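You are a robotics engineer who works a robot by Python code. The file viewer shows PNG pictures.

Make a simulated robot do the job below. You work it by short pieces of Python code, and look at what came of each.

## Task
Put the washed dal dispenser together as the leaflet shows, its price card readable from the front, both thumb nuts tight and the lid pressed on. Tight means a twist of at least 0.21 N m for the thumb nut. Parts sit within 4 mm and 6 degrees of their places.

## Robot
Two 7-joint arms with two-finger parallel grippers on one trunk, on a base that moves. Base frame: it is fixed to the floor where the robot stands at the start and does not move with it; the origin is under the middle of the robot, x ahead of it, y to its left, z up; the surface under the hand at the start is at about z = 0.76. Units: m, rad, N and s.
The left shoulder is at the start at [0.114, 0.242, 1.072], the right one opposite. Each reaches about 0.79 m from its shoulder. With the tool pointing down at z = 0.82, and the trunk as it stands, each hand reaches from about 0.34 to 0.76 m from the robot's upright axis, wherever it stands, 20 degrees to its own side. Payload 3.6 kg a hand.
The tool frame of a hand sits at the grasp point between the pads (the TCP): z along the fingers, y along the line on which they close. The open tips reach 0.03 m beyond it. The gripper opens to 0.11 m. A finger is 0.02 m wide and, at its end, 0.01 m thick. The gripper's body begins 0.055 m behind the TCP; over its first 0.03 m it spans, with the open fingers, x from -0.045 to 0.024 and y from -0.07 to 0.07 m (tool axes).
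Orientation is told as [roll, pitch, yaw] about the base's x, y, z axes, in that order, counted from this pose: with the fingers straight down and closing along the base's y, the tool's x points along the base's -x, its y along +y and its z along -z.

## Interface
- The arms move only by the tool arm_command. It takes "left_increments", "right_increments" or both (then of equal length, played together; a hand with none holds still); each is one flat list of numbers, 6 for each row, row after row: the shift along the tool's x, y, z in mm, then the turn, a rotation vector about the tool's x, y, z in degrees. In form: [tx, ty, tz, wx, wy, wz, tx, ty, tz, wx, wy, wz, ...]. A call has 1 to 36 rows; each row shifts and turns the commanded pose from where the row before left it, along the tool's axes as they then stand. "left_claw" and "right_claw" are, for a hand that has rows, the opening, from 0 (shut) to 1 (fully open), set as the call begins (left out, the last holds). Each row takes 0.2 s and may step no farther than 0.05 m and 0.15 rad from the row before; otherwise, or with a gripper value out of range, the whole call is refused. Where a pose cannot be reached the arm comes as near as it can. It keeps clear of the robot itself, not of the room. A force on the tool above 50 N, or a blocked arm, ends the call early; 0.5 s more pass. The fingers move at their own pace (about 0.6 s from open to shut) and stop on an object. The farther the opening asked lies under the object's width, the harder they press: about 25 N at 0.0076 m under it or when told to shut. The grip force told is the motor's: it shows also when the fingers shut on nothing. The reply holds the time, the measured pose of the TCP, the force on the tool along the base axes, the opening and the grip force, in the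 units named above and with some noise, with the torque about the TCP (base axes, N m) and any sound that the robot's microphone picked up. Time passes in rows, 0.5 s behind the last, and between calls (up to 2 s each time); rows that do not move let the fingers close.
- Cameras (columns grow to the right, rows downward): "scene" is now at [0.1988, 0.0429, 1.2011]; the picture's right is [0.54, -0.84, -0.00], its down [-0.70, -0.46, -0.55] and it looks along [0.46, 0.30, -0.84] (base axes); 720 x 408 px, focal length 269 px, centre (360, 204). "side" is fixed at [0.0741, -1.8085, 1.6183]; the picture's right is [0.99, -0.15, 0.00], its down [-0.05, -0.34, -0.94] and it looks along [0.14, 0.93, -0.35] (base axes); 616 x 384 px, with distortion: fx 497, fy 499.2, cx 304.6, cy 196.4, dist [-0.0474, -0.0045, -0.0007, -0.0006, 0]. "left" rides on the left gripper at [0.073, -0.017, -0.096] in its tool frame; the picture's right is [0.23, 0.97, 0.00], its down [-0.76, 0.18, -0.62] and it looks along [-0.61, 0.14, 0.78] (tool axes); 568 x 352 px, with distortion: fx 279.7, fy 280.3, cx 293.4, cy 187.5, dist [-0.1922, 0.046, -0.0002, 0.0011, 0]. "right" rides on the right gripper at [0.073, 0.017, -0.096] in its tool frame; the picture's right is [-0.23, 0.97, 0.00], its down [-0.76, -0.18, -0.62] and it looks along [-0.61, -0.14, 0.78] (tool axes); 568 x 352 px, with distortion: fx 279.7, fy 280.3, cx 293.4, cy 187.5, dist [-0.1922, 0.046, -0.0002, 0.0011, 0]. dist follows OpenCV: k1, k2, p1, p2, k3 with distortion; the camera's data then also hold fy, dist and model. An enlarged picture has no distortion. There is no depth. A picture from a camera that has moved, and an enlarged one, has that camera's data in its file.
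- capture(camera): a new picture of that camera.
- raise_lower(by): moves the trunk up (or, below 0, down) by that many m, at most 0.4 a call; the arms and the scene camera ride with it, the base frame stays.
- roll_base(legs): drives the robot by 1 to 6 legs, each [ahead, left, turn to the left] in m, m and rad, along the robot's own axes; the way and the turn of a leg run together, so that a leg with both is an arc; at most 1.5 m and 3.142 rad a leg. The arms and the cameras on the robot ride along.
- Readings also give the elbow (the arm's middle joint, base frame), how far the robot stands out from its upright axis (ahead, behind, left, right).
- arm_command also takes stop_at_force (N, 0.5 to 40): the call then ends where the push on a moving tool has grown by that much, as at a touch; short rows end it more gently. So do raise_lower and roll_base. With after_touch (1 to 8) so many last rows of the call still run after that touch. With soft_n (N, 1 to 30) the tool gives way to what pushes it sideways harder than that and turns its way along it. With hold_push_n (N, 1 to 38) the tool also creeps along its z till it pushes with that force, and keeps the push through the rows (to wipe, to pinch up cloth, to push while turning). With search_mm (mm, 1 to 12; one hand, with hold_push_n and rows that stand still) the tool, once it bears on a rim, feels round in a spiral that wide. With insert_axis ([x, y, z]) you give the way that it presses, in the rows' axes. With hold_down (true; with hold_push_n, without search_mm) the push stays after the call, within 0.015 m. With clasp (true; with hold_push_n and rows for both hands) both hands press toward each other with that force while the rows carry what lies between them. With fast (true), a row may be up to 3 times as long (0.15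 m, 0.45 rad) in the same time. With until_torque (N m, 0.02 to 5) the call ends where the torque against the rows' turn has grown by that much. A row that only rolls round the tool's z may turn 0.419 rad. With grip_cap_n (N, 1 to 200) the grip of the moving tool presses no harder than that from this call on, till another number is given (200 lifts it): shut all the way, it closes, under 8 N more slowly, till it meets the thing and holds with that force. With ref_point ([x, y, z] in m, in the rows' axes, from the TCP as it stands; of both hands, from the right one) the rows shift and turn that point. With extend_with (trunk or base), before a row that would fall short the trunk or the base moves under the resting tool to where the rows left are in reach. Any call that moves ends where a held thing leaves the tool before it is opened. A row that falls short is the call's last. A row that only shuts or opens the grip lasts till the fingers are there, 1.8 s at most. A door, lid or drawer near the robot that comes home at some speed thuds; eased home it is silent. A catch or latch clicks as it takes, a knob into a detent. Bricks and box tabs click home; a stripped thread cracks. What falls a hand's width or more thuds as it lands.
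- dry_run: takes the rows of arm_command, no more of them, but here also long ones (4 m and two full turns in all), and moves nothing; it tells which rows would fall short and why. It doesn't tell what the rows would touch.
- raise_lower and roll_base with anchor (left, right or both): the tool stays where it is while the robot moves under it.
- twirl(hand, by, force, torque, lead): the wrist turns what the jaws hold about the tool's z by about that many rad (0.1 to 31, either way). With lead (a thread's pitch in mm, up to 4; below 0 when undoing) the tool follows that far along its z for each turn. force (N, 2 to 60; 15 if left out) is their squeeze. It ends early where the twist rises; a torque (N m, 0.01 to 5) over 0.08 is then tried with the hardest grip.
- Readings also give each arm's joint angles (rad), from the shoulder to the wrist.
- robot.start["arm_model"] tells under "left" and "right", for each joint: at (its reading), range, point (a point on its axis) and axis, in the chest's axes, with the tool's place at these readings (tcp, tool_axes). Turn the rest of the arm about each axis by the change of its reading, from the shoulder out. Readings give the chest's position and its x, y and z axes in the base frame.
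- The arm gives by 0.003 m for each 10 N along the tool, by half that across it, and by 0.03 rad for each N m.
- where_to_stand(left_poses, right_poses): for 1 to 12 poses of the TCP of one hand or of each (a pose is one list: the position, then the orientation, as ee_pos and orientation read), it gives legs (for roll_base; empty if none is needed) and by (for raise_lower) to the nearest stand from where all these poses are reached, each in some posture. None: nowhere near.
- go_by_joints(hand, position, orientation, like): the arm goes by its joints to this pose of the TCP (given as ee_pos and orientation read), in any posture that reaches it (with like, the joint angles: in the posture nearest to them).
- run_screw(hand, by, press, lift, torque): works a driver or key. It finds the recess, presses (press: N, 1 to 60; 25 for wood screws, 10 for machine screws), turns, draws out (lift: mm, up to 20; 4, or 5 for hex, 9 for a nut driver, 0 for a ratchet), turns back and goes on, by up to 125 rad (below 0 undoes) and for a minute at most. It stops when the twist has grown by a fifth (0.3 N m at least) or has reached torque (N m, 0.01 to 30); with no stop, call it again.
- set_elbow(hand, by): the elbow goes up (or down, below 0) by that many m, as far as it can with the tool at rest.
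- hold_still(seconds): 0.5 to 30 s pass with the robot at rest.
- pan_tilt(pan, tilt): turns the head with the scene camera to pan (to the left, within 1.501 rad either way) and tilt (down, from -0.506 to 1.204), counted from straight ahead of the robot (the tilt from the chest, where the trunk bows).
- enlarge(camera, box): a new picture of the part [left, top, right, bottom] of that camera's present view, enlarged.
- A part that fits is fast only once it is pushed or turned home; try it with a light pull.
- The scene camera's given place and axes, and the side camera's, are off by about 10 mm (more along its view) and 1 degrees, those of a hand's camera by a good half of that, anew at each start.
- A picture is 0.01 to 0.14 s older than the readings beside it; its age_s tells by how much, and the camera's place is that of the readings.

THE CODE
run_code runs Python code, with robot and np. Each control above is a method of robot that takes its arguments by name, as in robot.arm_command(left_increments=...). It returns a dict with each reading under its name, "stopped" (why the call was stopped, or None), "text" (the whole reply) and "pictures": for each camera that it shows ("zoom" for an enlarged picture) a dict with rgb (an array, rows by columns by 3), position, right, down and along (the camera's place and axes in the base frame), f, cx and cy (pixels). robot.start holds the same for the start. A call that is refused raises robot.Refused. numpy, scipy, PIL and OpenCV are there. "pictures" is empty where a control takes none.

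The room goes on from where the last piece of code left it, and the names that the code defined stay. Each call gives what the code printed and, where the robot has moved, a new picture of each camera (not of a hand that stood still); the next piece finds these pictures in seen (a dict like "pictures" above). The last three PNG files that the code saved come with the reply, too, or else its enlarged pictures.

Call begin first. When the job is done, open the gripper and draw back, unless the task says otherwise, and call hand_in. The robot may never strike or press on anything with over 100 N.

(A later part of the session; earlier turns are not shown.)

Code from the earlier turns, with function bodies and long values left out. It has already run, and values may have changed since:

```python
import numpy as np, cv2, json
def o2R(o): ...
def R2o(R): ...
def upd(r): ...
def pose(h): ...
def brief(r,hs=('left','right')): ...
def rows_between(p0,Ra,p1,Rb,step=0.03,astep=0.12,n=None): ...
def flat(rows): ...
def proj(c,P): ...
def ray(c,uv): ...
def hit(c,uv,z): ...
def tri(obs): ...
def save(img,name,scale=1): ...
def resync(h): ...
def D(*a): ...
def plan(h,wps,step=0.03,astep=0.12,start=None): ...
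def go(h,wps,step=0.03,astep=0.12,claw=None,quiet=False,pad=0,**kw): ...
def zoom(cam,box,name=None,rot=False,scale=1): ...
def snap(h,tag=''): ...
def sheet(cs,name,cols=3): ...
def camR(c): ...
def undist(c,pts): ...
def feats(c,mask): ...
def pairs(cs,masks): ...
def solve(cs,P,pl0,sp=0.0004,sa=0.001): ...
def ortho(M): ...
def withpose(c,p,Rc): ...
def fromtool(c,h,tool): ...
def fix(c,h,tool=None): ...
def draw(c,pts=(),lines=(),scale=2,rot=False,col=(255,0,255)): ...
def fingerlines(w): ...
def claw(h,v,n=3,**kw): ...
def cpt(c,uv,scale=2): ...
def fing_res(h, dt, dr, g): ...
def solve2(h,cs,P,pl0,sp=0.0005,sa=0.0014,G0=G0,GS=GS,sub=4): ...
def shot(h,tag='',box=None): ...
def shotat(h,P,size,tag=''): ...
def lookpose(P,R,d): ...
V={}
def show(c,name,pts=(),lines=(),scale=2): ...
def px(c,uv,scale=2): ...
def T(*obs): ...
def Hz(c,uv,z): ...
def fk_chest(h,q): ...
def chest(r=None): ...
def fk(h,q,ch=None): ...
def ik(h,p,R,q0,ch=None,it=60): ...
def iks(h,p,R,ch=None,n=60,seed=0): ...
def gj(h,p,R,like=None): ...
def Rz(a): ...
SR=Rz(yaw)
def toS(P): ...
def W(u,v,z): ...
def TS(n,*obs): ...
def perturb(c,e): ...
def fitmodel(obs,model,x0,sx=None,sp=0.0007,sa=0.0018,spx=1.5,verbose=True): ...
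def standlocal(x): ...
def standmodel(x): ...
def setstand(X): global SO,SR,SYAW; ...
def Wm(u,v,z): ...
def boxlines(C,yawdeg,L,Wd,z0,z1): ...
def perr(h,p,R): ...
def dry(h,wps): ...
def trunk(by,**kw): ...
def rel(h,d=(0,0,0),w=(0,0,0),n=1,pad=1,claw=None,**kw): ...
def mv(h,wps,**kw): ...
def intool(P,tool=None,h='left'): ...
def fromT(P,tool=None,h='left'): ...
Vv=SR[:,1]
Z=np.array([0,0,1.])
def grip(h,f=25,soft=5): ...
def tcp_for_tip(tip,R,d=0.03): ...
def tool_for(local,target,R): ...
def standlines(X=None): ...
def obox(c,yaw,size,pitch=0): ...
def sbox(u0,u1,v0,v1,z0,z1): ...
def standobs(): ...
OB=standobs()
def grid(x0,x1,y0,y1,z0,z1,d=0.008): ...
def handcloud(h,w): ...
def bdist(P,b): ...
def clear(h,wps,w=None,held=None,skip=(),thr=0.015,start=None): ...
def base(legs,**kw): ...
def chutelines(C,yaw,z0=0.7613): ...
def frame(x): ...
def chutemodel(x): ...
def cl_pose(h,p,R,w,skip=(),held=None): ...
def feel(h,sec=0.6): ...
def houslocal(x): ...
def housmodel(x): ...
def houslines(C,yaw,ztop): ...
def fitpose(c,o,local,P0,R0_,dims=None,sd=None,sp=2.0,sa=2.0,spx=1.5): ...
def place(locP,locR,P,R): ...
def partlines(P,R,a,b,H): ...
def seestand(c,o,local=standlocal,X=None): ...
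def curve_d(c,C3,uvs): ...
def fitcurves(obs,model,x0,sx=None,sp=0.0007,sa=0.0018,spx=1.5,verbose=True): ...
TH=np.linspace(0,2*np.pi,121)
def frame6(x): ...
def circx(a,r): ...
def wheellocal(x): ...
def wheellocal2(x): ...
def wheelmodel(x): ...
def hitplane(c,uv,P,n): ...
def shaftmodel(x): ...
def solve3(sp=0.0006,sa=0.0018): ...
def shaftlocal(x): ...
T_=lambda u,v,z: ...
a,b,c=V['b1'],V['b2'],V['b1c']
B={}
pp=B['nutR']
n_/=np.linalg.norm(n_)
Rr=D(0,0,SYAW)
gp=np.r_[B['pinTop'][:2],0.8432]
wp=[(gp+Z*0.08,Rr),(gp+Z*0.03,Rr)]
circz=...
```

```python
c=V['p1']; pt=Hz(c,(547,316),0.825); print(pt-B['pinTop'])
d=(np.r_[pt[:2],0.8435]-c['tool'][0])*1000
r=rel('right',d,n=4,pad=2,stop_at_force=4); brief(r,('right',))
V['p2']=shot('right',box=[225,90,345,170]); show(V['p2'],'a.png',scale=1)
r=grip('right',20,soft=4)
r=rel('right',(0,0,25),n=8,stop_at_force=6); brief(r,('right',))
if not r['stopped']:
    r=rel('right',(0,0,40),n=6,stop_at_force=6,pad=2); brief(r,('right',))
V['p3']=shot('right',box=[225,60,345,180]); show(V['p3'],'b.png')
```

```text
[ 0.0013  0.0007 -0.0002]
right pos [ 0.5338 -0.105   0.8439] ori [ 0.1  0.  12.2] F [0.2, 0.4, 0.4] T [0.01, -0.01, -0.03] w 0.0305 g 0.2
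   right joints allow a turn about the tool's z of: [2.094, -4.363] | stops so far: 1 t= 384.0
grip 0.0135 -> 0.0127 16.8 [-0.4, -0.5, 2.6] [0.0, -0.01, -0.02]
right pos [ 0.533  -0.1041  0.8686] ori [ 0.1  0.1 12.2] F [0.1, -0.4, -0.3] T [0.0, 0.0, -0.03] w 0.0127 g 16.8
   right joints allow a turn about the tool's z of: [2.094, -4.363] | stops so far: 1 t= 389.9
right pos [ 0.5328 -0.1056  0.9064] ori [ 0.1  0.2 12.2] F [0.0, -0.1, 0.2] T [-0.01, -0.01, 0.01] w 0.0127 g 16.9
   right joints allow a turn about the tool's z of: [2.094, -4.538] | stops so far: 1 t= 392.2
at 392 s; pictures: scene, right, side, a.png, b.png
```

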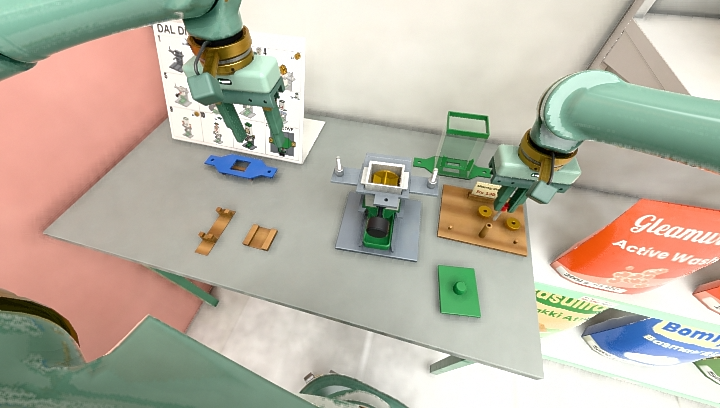

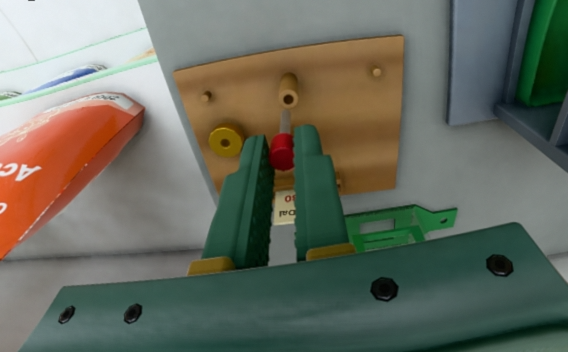

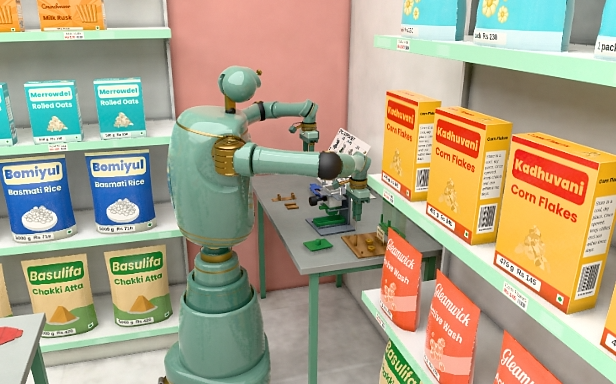

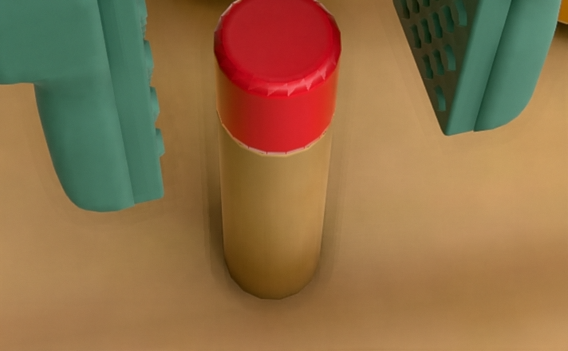

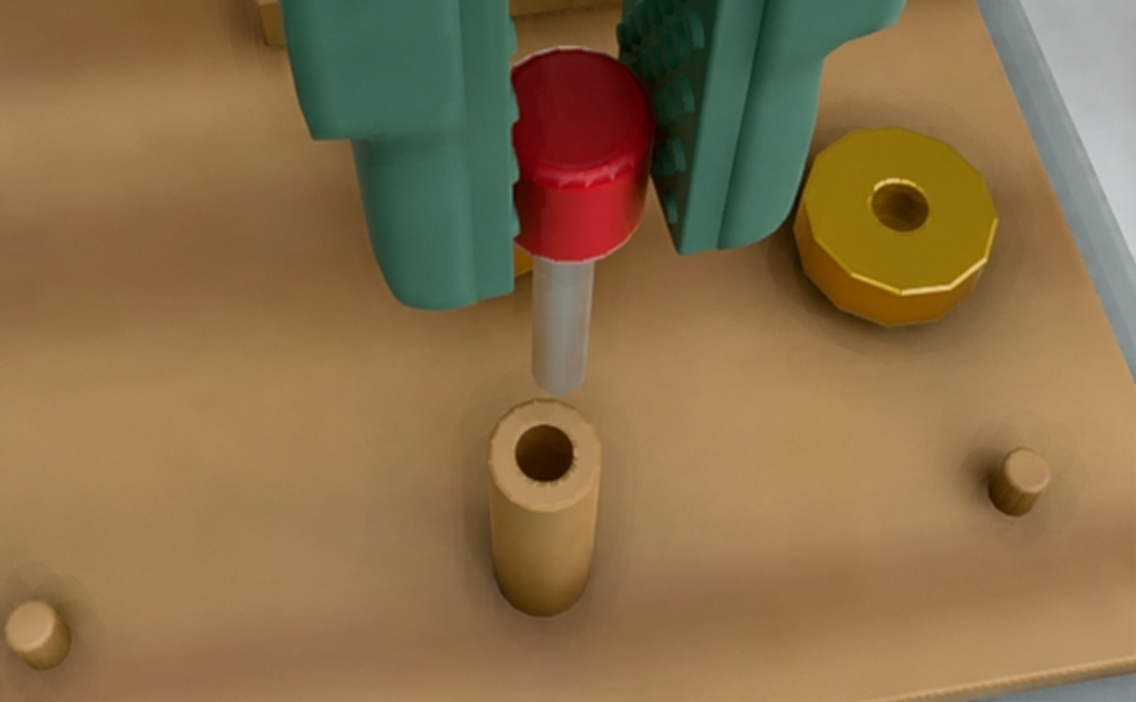

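```python
OB['post']=obox([0.5335,-0.1035,0.79],7.4,[0.014,0.014,0.044])
held=grid(-.003,.003,-.003,.003,.03,.076,.004)
pl_=(Wm(-85,165,985),D(0,-38,SYAW-76))
clear('left',[pl_],thr=0.03,w=0.11)
if dry('left',[pl_]): r=mv('left',[pl_],fine=0,claw=1.0)
wp=[([0.52,-0.09,1.06],Rr),(Wm(-60,-40,1055),Rr),(Wm(-45.85,-8.63,1030),Rr),(Wm(-45.85,-8.63,1002),Rr)]
clear('right',wp,held=held)
if dry('right',wp):
    r=mv('right',wp,pad=2)
    hole=Wm(-45.85,-8.63,916.3)
    V['p4']=shotat('right',hole+Z*0.012,0.08); show(V['p4'],'a.png',lines=[circz(hole,0.0038)])
    V['p4l']=shotat('left',hole+Z*0.025,0.14); show(V['p4l'],'b.png',lines=[circz(hole,0.0038)])
```

```text
close: {}
every row is in reach
left pos [0.3638 0.2585 0.984 ] ori [  0.1 -38.  -63.8] F [0.3, -0.6, -0.3] T [0.0, 0.0, 0.0] w 0.1102 g 0.1
   left joints allow a turn about the tool's z of: [2.793, -3.142] | stops so far: 1 t= 395.4
   err [-0.  -1.7 -1. ] [ 0.   -0.1  -0.09] q [1.285, 1.59, -1.304, 2.403, 1.941, -0.953, -0.147]
close: {'held-plate': (11, 3, 1.0), 'held-lug': (9, 3, 1.0)}
every row is in reach
right pos [0.4398 0.0985 1.0016] ori [-0.2 -0.2 12.7] F [-0.6, -0.4, -0.3] T [-0.04, 0.01, -0.01] w 0.0127 g 16.5
   right joints allow a turn about the tool's z of: [1.745, -5.411] | stops so far: 1 t= 399.4
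   err [ 0.5 -0.5 -0.4] [-0.13 -0.21  0.28] q [1.96, -0.115, -1.801, 1.37, 2.344, -1.642, 1.7]
at 399 s; pictures: scene, right, left, side, a.png, b.png
```

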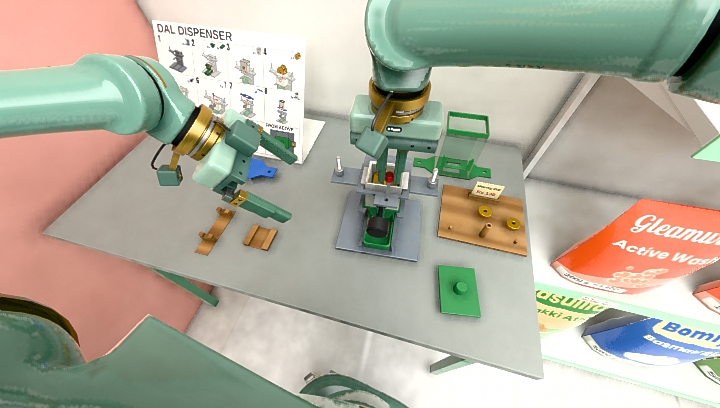

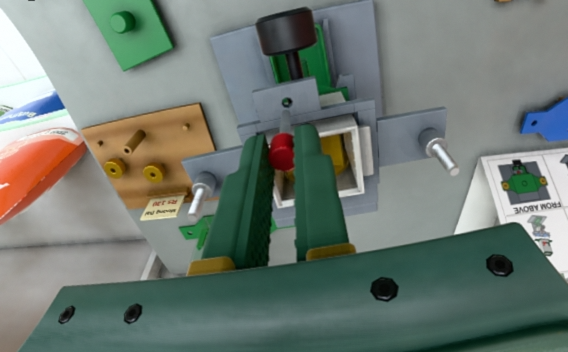

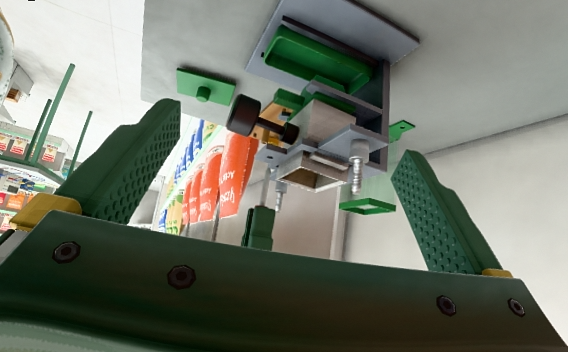

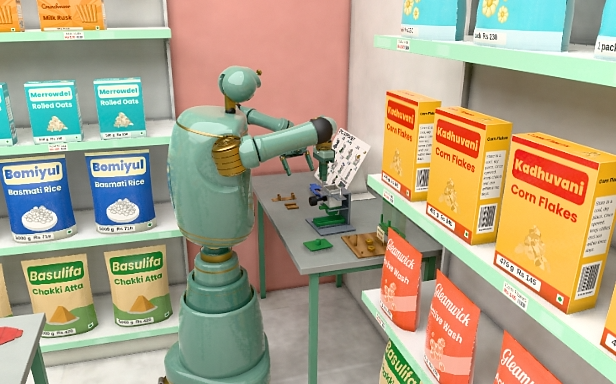

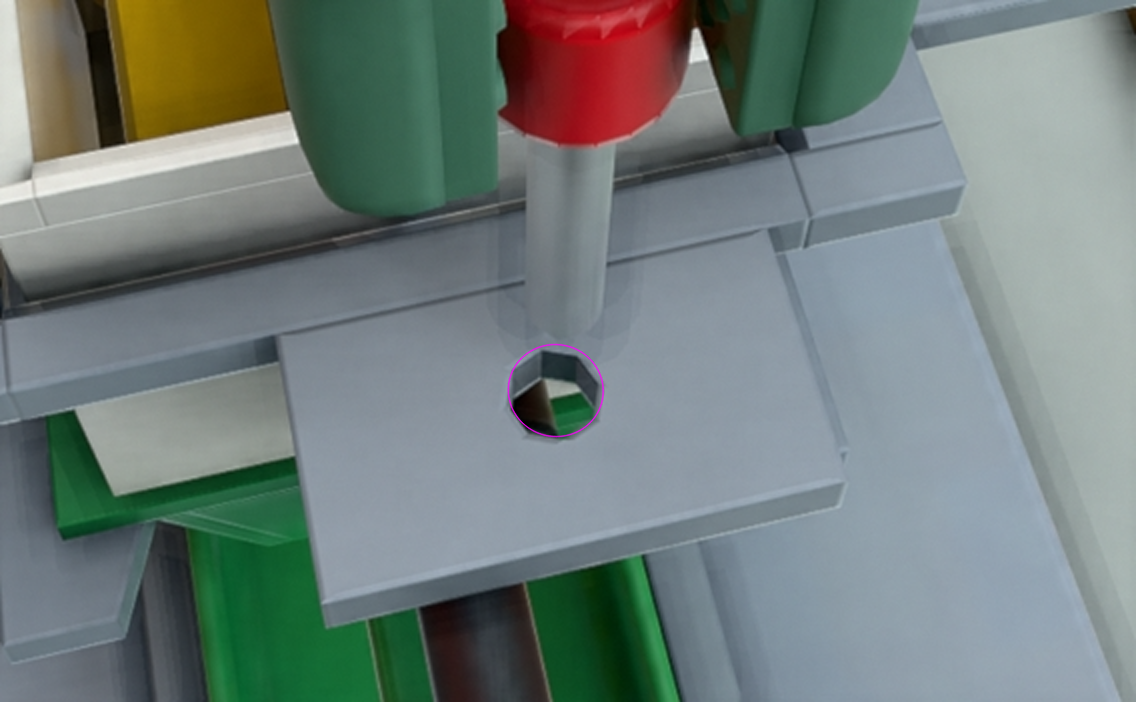

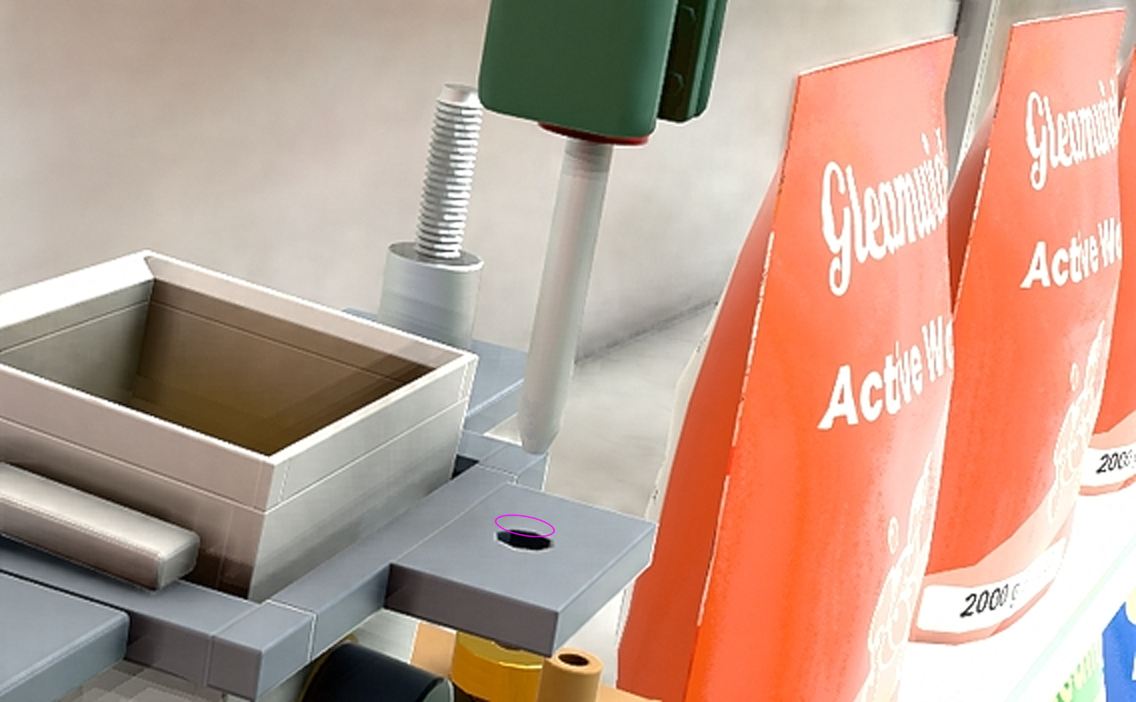

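```python
def anchored(c,uv,P):
    """camera shifted across its ray so that pixel uv looks at P"""
    d=ray(c,px(c,uv)); q=c['position']+d*((P-c['position'])@d); return withpose(c,c['position']+(P-q),camR(c))
def line2(obs,z):
    A=[];b=[]
    for c,u1,u2 in obs:
        n=np.cross(ray(c,px(c,u1)),ray(c,px(c,u2))); n/=np.linalg.norm(n); A.append(n); b.append(n@c['position'])
    A=np.array(A); b=np.array(b); return np.r_[np.linalg.solve(A[:,:2],b-A[:,2]*z),z]
cr=anchored(V['p4'],(554,395),hole); cl=anchored(V['p4l'],(524,539),hole)
ob=[(cr,(571,150),(564.5,315)),(cl,(589,145),(541,415))]
e0=(line2(ob,0.926)-hole)@SR*1000; e1=(line2(ob,0.968)-hole)@SR*1000; print(e0,e1)
print('tip',toS(hitplane(cl,(535,452),hole,Vv))*1000)
```

```text
[ 0.8417 -0.8572  9.7   ] [ 0.4773 -0.7707 51.7   ]
tip [-45.3544  -8.63   928.0743]
at 399 s; pictures: none, as the robot has not moved
```

```python
r=rel('right',SR@[-0.8,0.85,-6],n=2,pad=2)
V['p5l']=shotat('left',hole+Z*0.01,0.07); show(V['p5l'],'b.png',scale=1)
r=rel('right',(0,0,-40),n=16,stop_at_force=3); brief(r,('right',))
if not r['stopped']:
    r=rel('right',(0,0,-14),n=9,stop_at_force=3); brief(r,('right',))
V['p6l']=shotat('left',hole-Z*0.01,0.14); show(V['p6l'],'c.png')
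```

```text
right pos [0.4392 0.1005 0.9538] ori [-0.2 -0.2 12.5] F [0.6, -0.8, -0.2] T [-0.03, -0.03, 0.0] w 0.0127 g 16.8
   right joints allow a turn about the tool's z of: [1.745, -5.236] | stops so far: 1 t= 403.9
right pos [0.438  0.1001 0.9482] ori [-0.2 -0.3 12.5] F [2.1, -0.2, 0.1] T [0.03, -0.05, -0.03] w 0.0127 g 16.6
STOPPED: stopped in row 6 (right hand): the force on the tool changed by as much as was asked; the commanded pose now lies on the row's line, as far along as the tool got
   right joints allow a turn about the tool's z of: [1.745, -5.236] | stops so far: 1 | stopped in row 6 (right hand): the force on the tool changed by as much as was asked; the commanded pose now lies on the row's line, as far along as the tool got t= 405.5
at 406 s; pictures: scene, right, side, b.png, c.png
```

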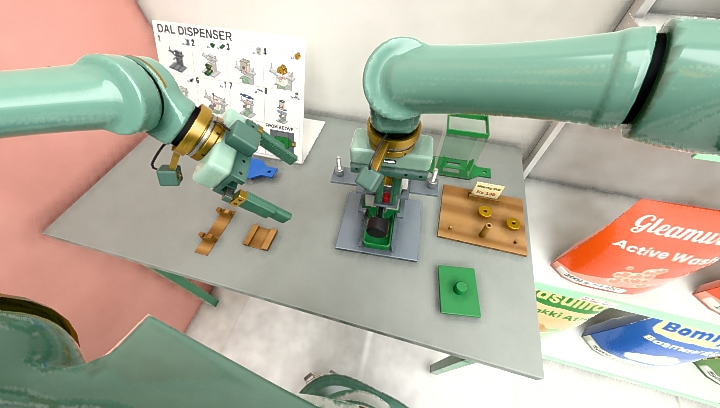

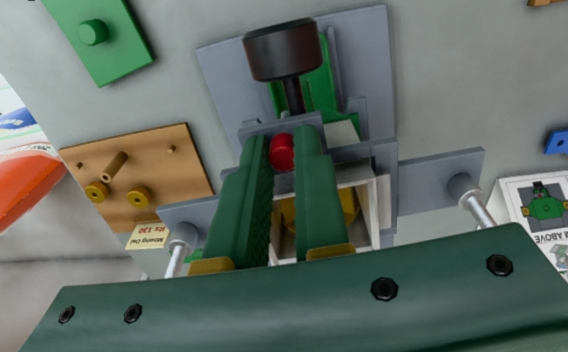

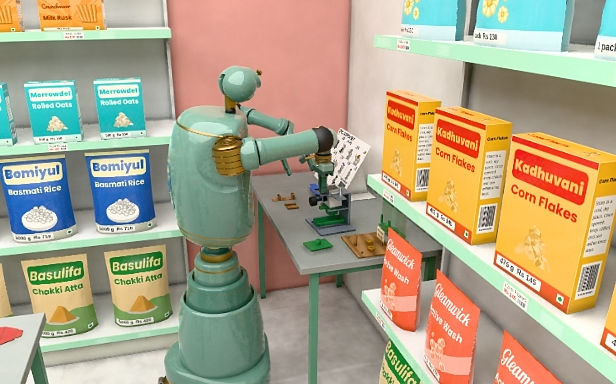

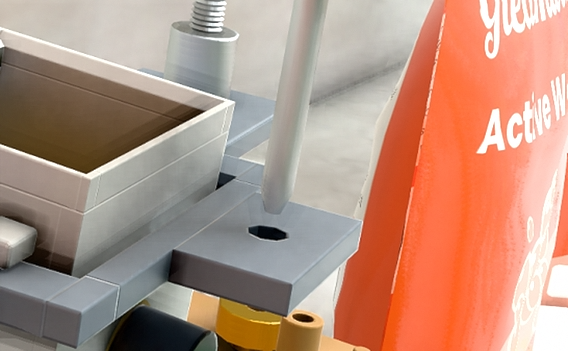

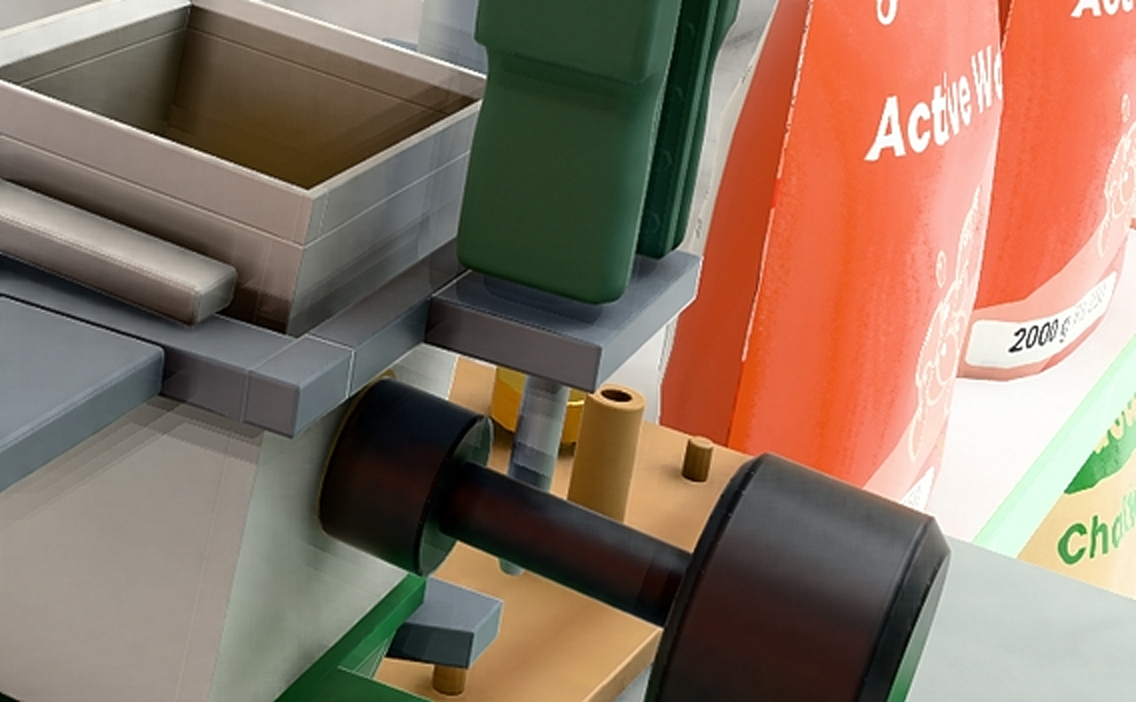

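```python
r=rel('right',(0,0,-0.7))
r=claw('right',0.22,n=4)
r=rel('right',(0,0,60),n=5)
OB['pin']=sbox(-53,-39,-16,-1,916,931)
V['p7l']=shotat('left',hole-Z*0.01,0.16); show(V['p7l'],'c.png')
wp=[(Wm(-60,-60,1060),Rr),([0.45,-0.10,1.06],Rr)]
clear('right',wp); r=mv('right',wp,fine=0,quiet=True,claw=1.0)
wp=[([0.40,0.36,1.0],D(0,-10,-30)),([0.49,0.52,0.95],D(0,10,5))]
clear('left',wp,thr=0.03)
if dry('left',wp):
    r=mv('left',wp,pad=3,fine=0)
    V['g1']=shotat('left',[0.497,0.525,0.78],0.25); show(V['g1'],'a.png')
wp=[([0.42,0.52,0.89],D(0,-25,5))]
clear('left',wp,thr=0.03)
if dry('left',wp):
    r=mv('left',wp,pad=3,fine=0)
    V['g2']=shotat('left',[0.497,0.525,0.78],0.25); show(V['g2'],'b.png')
```

```text
close: {}
close: {}
every row is in reach
left pos [0.4887 0.5184 0.9507] ori [-0.1  9.9  5. ] F [0.2, 0.2, -0.1] T [-0.04, -0.02, -0.03] w 0.1102 g 0.2
   left joints allow a turn about the tool's z of: [4.189, -2.269] | stops so far: 1 t= 414.6
   err [-1.3 -1.6  0.7] [-0.04 -0.15 -0.01] q [1.457, 1.112, -1.274, 1.183, 2.225, -2.173, 0.906]
close: {}
every row is in reach
left pos [0.4215 0.5189 0.8894] ori [  0.  -24.5   4.6] F [-0.4, -0.4, 0.0] T [0.0, 0.02, -0.01] w 0.1102 g 0.1
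   left joints allow a turn about the tool's z of: [3.665, -2.269] | stops so far: 1 t= 416.4
   err [ 1.5 -1.1 -0.6] [-0.04  0.48 -0.36] q [1.037, 1.644, -1.297, 1.885, 1.511, -0.895, 0.707]
at 416 s; pictures: scene, right, left, side, c.png, a.png, b.png
```

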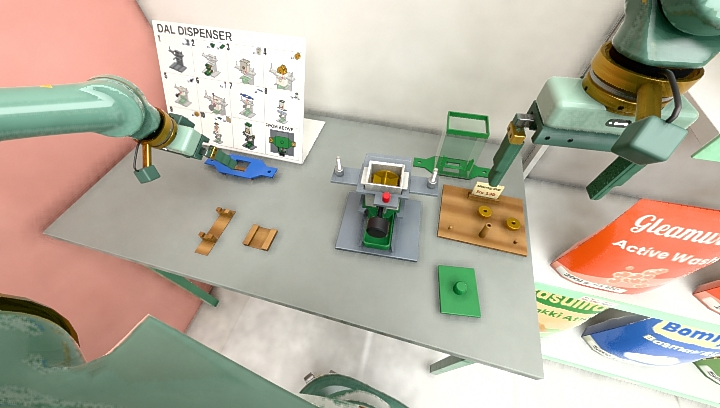

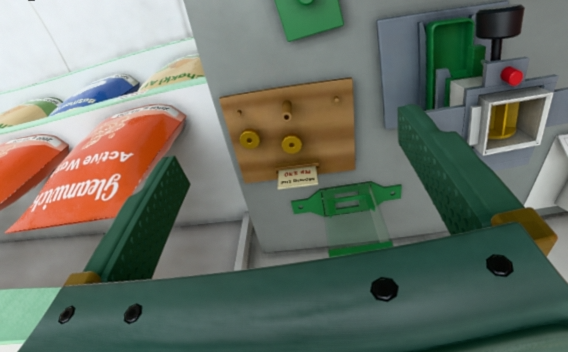

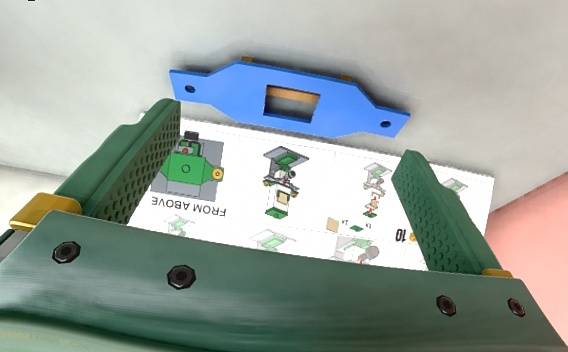

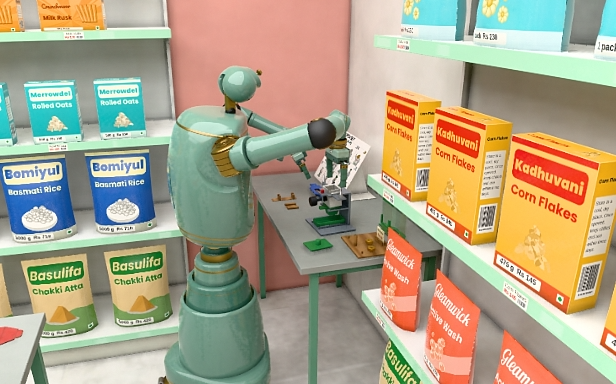

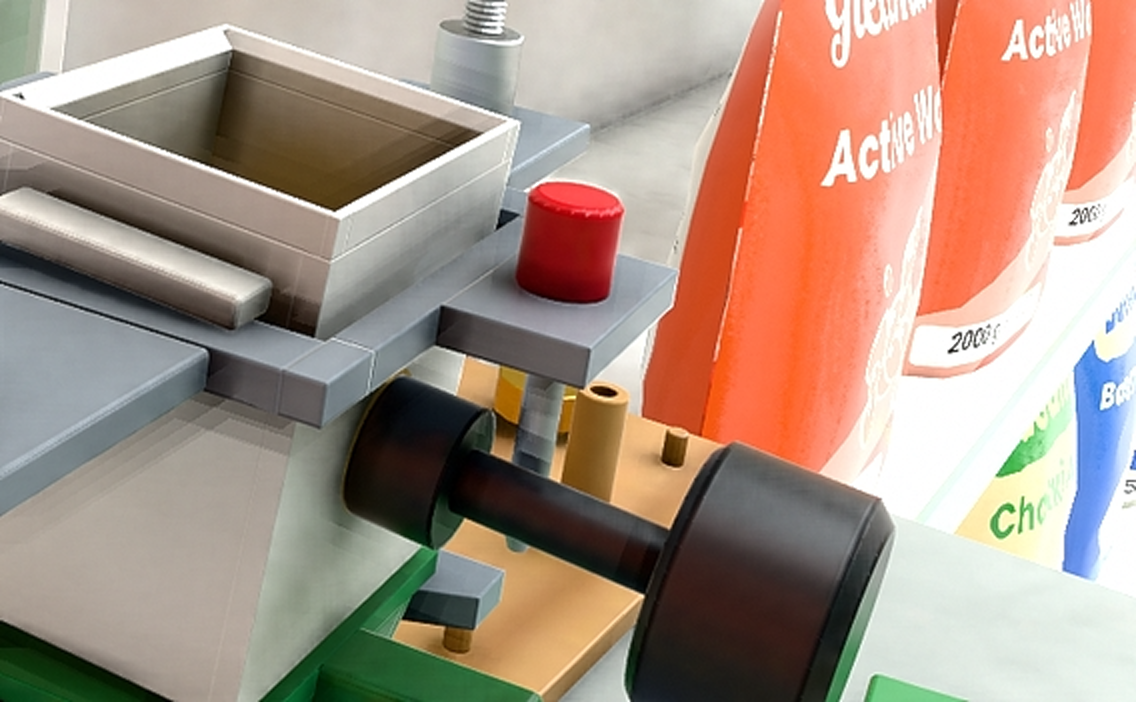

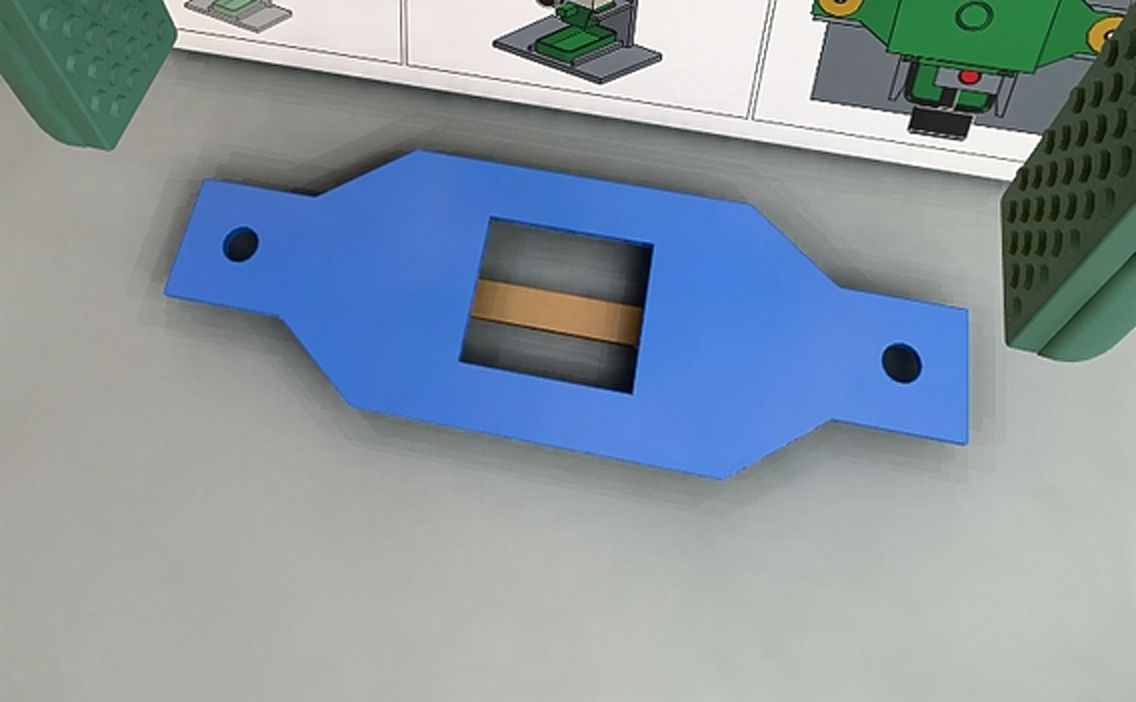

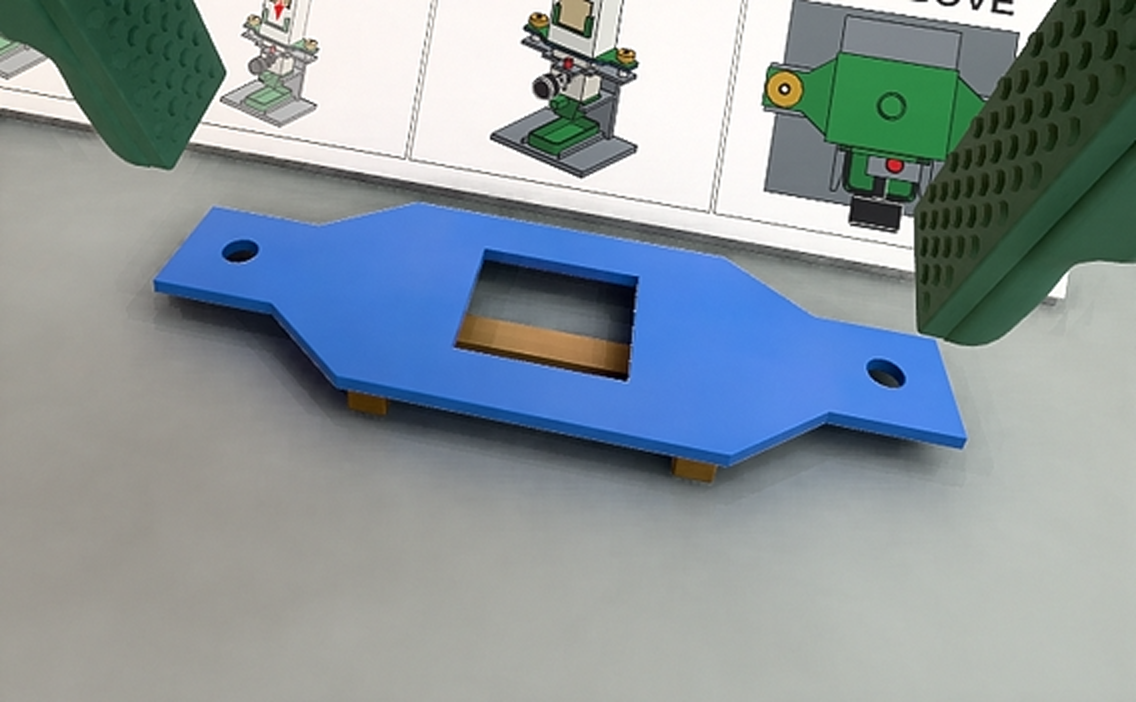

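```python
def gasklocal(x):
    L={}; z=x['z']
    for s,n in ((1,'L'),(-1,'R')):
        L['h'+n]=(0,s*x['hb'],z)
        for t,m in ((1,'f'),(-1,'n')):
            L['e'+m+n]=(t*x['ea'],s*x['eb'],z); L['w'+m+n]=(t*x['ea'],s*x['wb'],z); L['b'+m+n]=(t*x['ba'],s*x['bb'],z); L['i'+m+n]=(t*x['ia']+x['io'],s*x['ib'],z)
        L['u'+n]=(-x['ea'],s*x['eb'],z-x['t'])
    return L
def gaskmodel(x):
    O,R=frame(x); return {k:O+R@np.array(v)/1000 for k,v in gasklocal(x).items()}
o1=dict(efL=(204,178),enL=(165,293),efR=(968,309),enR=(968,442),wfL=(318,196),wnL=(282,316),wfR=(840,287),wnR=(832,418),bfL=(416,150),bnL=(353,405),bfR=(752,203),bnR=(724,478),ifL=(489,216),inL=(458,360),ifR=(654,243),inR=(633,394),hL=(240,244),hR=(901,363))
o2=dict(efL=(214,207),enL=(153,280),enR=(967,437),wfL=(323,225),wnL=(273,303),wfR=(816,318),wnR=(829,412),bfL=(417,202),bnL=(333,375),bfR=(725,257),bnR=(730,454),ifL=(484,249),inL=(453,347),ifR=(639,276),inR=(627,380),hL=(240,250),hR=(886,373),uL=(154,291),uR=(964,448))
GX,cc=fitmodel([(V['g1'],o1),(V['g2'],o2)],gaskmodel,dict(x=497,y=525,yaw=8,z=778,hb=85,ea=16,eb=99,wb=68,ba=32,bb=45,ia=18,ib=21,io=0,t=4))
GC=np.array([GX['x'],GX['y'],GX['z']])/1000; Gy=GX['yaw']
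print([np.round((Hz(V['g2'],uv,0.760)-GC)@Rz(np.radians(Gy))*1000,1) for uv in [(349,410),(385,416),(673,477),(712,484)]])
print('hole dia',np.linalg.norm(Hz(V['g1'],(881,361),GC[2])-Hz(V['g1'],(921,365),GC[2])))
```

```text
{'x': (499.75, 1.04), 'y': (527.2, 0.59), 'yaw': (7.44, 0.1), 'z': (775.53, 1.7), 'hb': (86.05, 0.66), 'ea': (15.95, 0.16), 'eb': (101.88, 0.75), 'wb': (69.76, 0.53), 'ba': (33.88, 0.29), 'bb': (46.04, 0.37), 'ia': (18.86, 0.21), 'ib': (21.97, 0.22), 'io': (0.07, 0.19), 't': (3.52, 0.4)}
 view err mm [-0.44  0.08  0.46] deg [ 0.01  0.05 -0.02] rms 0.9 {}
 view err mm [ 0.44 -0.08 -0.46] deg [ 0.05 -0.01  0.02] rms 1.2 {}
[array([-30.3,  44.4, -15.5]), array([-29.9,  35.4, -15.5]), array([-30.4, -35.5, -15.5]), array([-30.1, -44.7, -15.5])]
hole dia 0.009629204707955148
at 416 s; pictures: none, as the robot has not moved
```

```python
sc_=85.3/GX['hb']; GD={k:(v*sc_ if k not in('x','y','z','yaw','io') else v) for k,v in GX.items()}; GD['io']=0
GX2,cc=fitmodel([(V['g1'],o1),(V['g2'],o2)],gaskmodel,GD,sx=dict(hb=0.1,io=0.01))
GC=np.array([GX2['x'],GX2['y'],GX2['z']])/1000; Gy=GX2['yaw']; GR=Rz(np.radians(Gy))
def gasklines(P,R,X=None):
    L=gasklocal(dict(X or GX2,z=0)); f=lambda ks:np.array([L[k] for k in ks])@R.T/1000+P
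    return [f(['efL','wfL','bfL','bfR','wfR','efR','enR','wnR','bnR','bnL','wnL','enL','efL']),f(['ifL','ifR','inR','inL','ifL'])]+[circz([0,s*L['hL'][1]/1000,0],0.00475)@R.T+P for s in (1,-1)]
Rg=D(0,0,Gy-90); gg=GC+GR@[0,0.0125,0]+Z*(0.03-0.0075)
OB['gasket']=obox([GC[0],GC[1],0.769],Gy,[0.067,0.202,0.018])
wp=[([0.45,0.53,0.92],D(0,-10,-30)),(gg+Z*0.08,Rg),(gg+Z*0.03,Rg)]
clear('left',wp+[(gg,None)],w=0.082)
if dry('left',wp+[(gg,None)]):
    r=mv('left',wp,claw=0.75,pad=2)
    V['g3']=shot('left',box=[130,0,470,250]); show(V['g3'],'a.png',lines=gasklines(GC,GR))
```

```text
{'x': (498.83, 0.72), 'y': (526.96, 0.55), 'yaw': (7.44, 0.1), 'z': (777.27, 0.74), 'hb': (85.32, 0.1), 'ea': (15.83, 0.12), 'eb': (101.09, 0.28), 'wb': (69.21, 0.23), 'ba': (33.62, 0.18), 'bb': (45.68, 0.19), 'ia': (18.71, 0.17), 'ib': (21.8, 0.16), 'io': (0.0, 0.01), 't': (3.52, 0.39)}
 view err mm [-0.84  0.07  0.1 ] deg [ 0.01  0.07 -0.02] rms 0.9 {}
 view err mm [ 0.84 -0.07 -0.1 ] deg [ 0.06 -0.03  0.02] rms 1.2 {}
close: {'fing-gasket': (7, 3, 0.75), 'fing-table': (9, 3, 1.0), 'fing-leaflet': (12, 3, 1.0)}
every row is in reach
left pos [0.4973 0.541  0.8294] ori [  0.1   0.2 -82.6] F [0.8, -0.3, 0.9] T [-0.03, 0.01, -0.01] w 0.0833 g 0.1
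   left joints allow a turn about the tool's z of: [1.92, -4.014] | stops so far: 1 t= 420.8
   err [ 0.1  1.6 -0.4] [ 0.19 -0.09 -0.06] q [1.152, 1.094, -1.196, 1.101, 1.873, -1.585, -0.99]
at 421 s; pictures: scene, left, side, a.png
```

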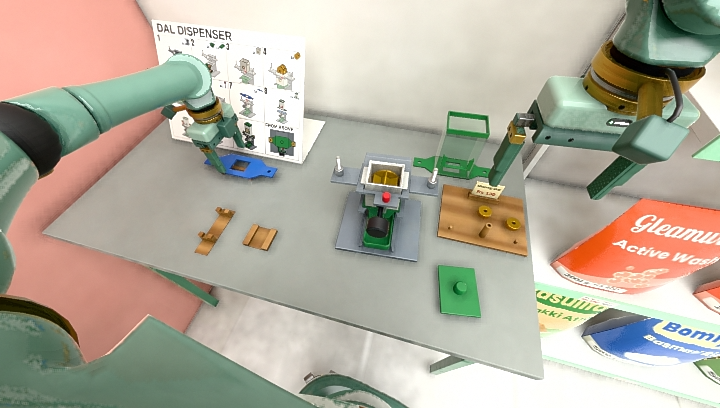

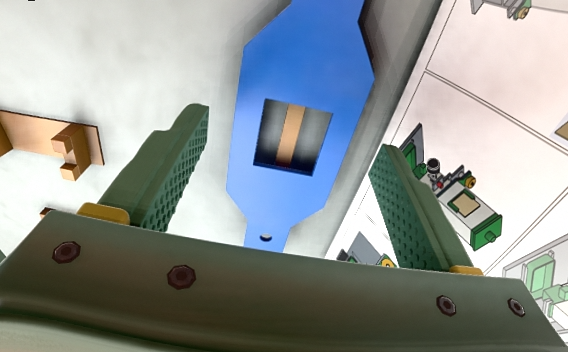

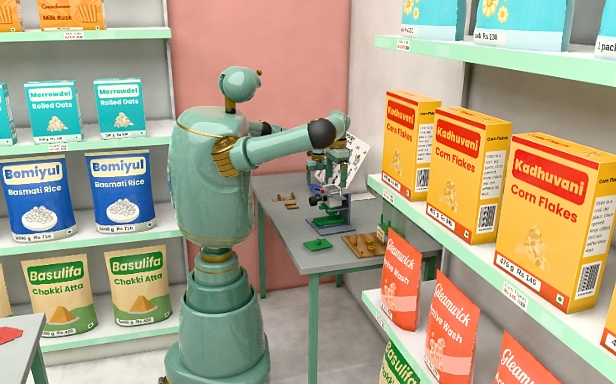

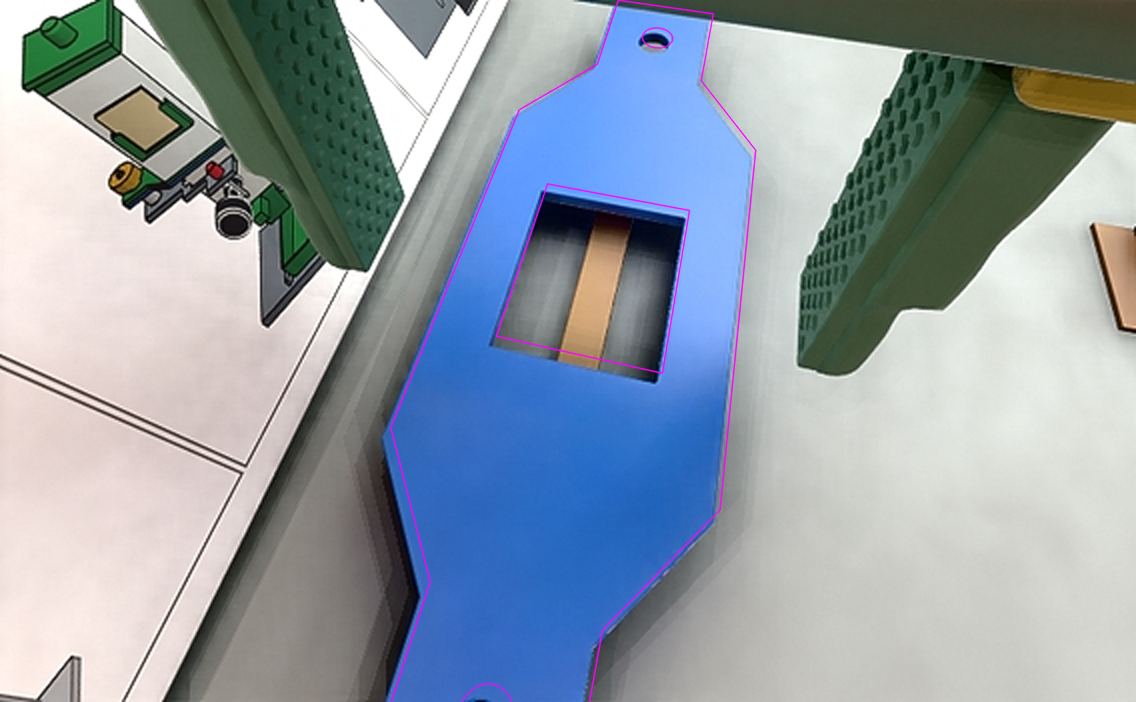

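```python
c=V['g3']; gl=lambda d:gasklocal(dict(GX2,z=0))
P,R,_=fitpose(c,dict(ifR=(542,191),inR=(685,218),inL=(657,382),ifL=(490,345),bfL=(383,437),bnL=(713,520),wfL=(421,596),wnL=(597,644),bfR=(515,115),bnR=(752,157),hR=(655,42)),gl,GC,GR,sp=2,sa=0.2)
tgt=P+R@[0,0.0125,0]+Z*(0.03-0.0075); d=(tgt-c['tool'][0])*1000; print(d)
r=rel('left',d,n=5,pad=1,claw=0.70,stop_at_force=4); brief(r,('left',))
r=grip('left',20,soft=4)
Ptool=pose('left')
r=rel('left',(0,0,45),n=6,pad=2); brief(r,('left',))
gP=np.array([-0.0125,0,0.0225]); gR=Rg.T@GR
V['g4']=shot('left',box=[130,0,470,260]); show(V['g4'],'a.png',lines=gasklines(fromT(gP),pose('left')[1]@gR)); show(V['g4'],'b.png')
```

```text
shift mm [ 0.36  2.28 -0.34] turn deg [ 0.03 -0.02 -0.03] rms px 0.82 {}
[  0.2778   0.6337 -29.9721]
left pos [0.498  0.5415 0.8011] ori [  0.1   0.1 -82.6] F [0.0, -0.1, -0.3] T [0.02, -0.02, 0.01] w 0.0768 g 0.0
   left joints allow a turn about the tool's z of: [1.92, -4.014] | stops so far: 1 t= 422.4
grip 0.0678 -> 0.0668 18.8 [0.4, -0.6, -0.2] [0.02, 0.02, -0.01]
left pos [0.4992 0.5393 0.8447] ori [ -0.1   0.1 -82.4] F [-0.5, 0.4, 0.2] T [0.02, 0.03, 0.02] w 0.0668 g 18.0
   left joints allow a turn about the tool's z of: [1.92, -4.014] | stops so far: 1 t= 427.6
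at 428 s; pictures: scene, left, side, a.png, b.png
```

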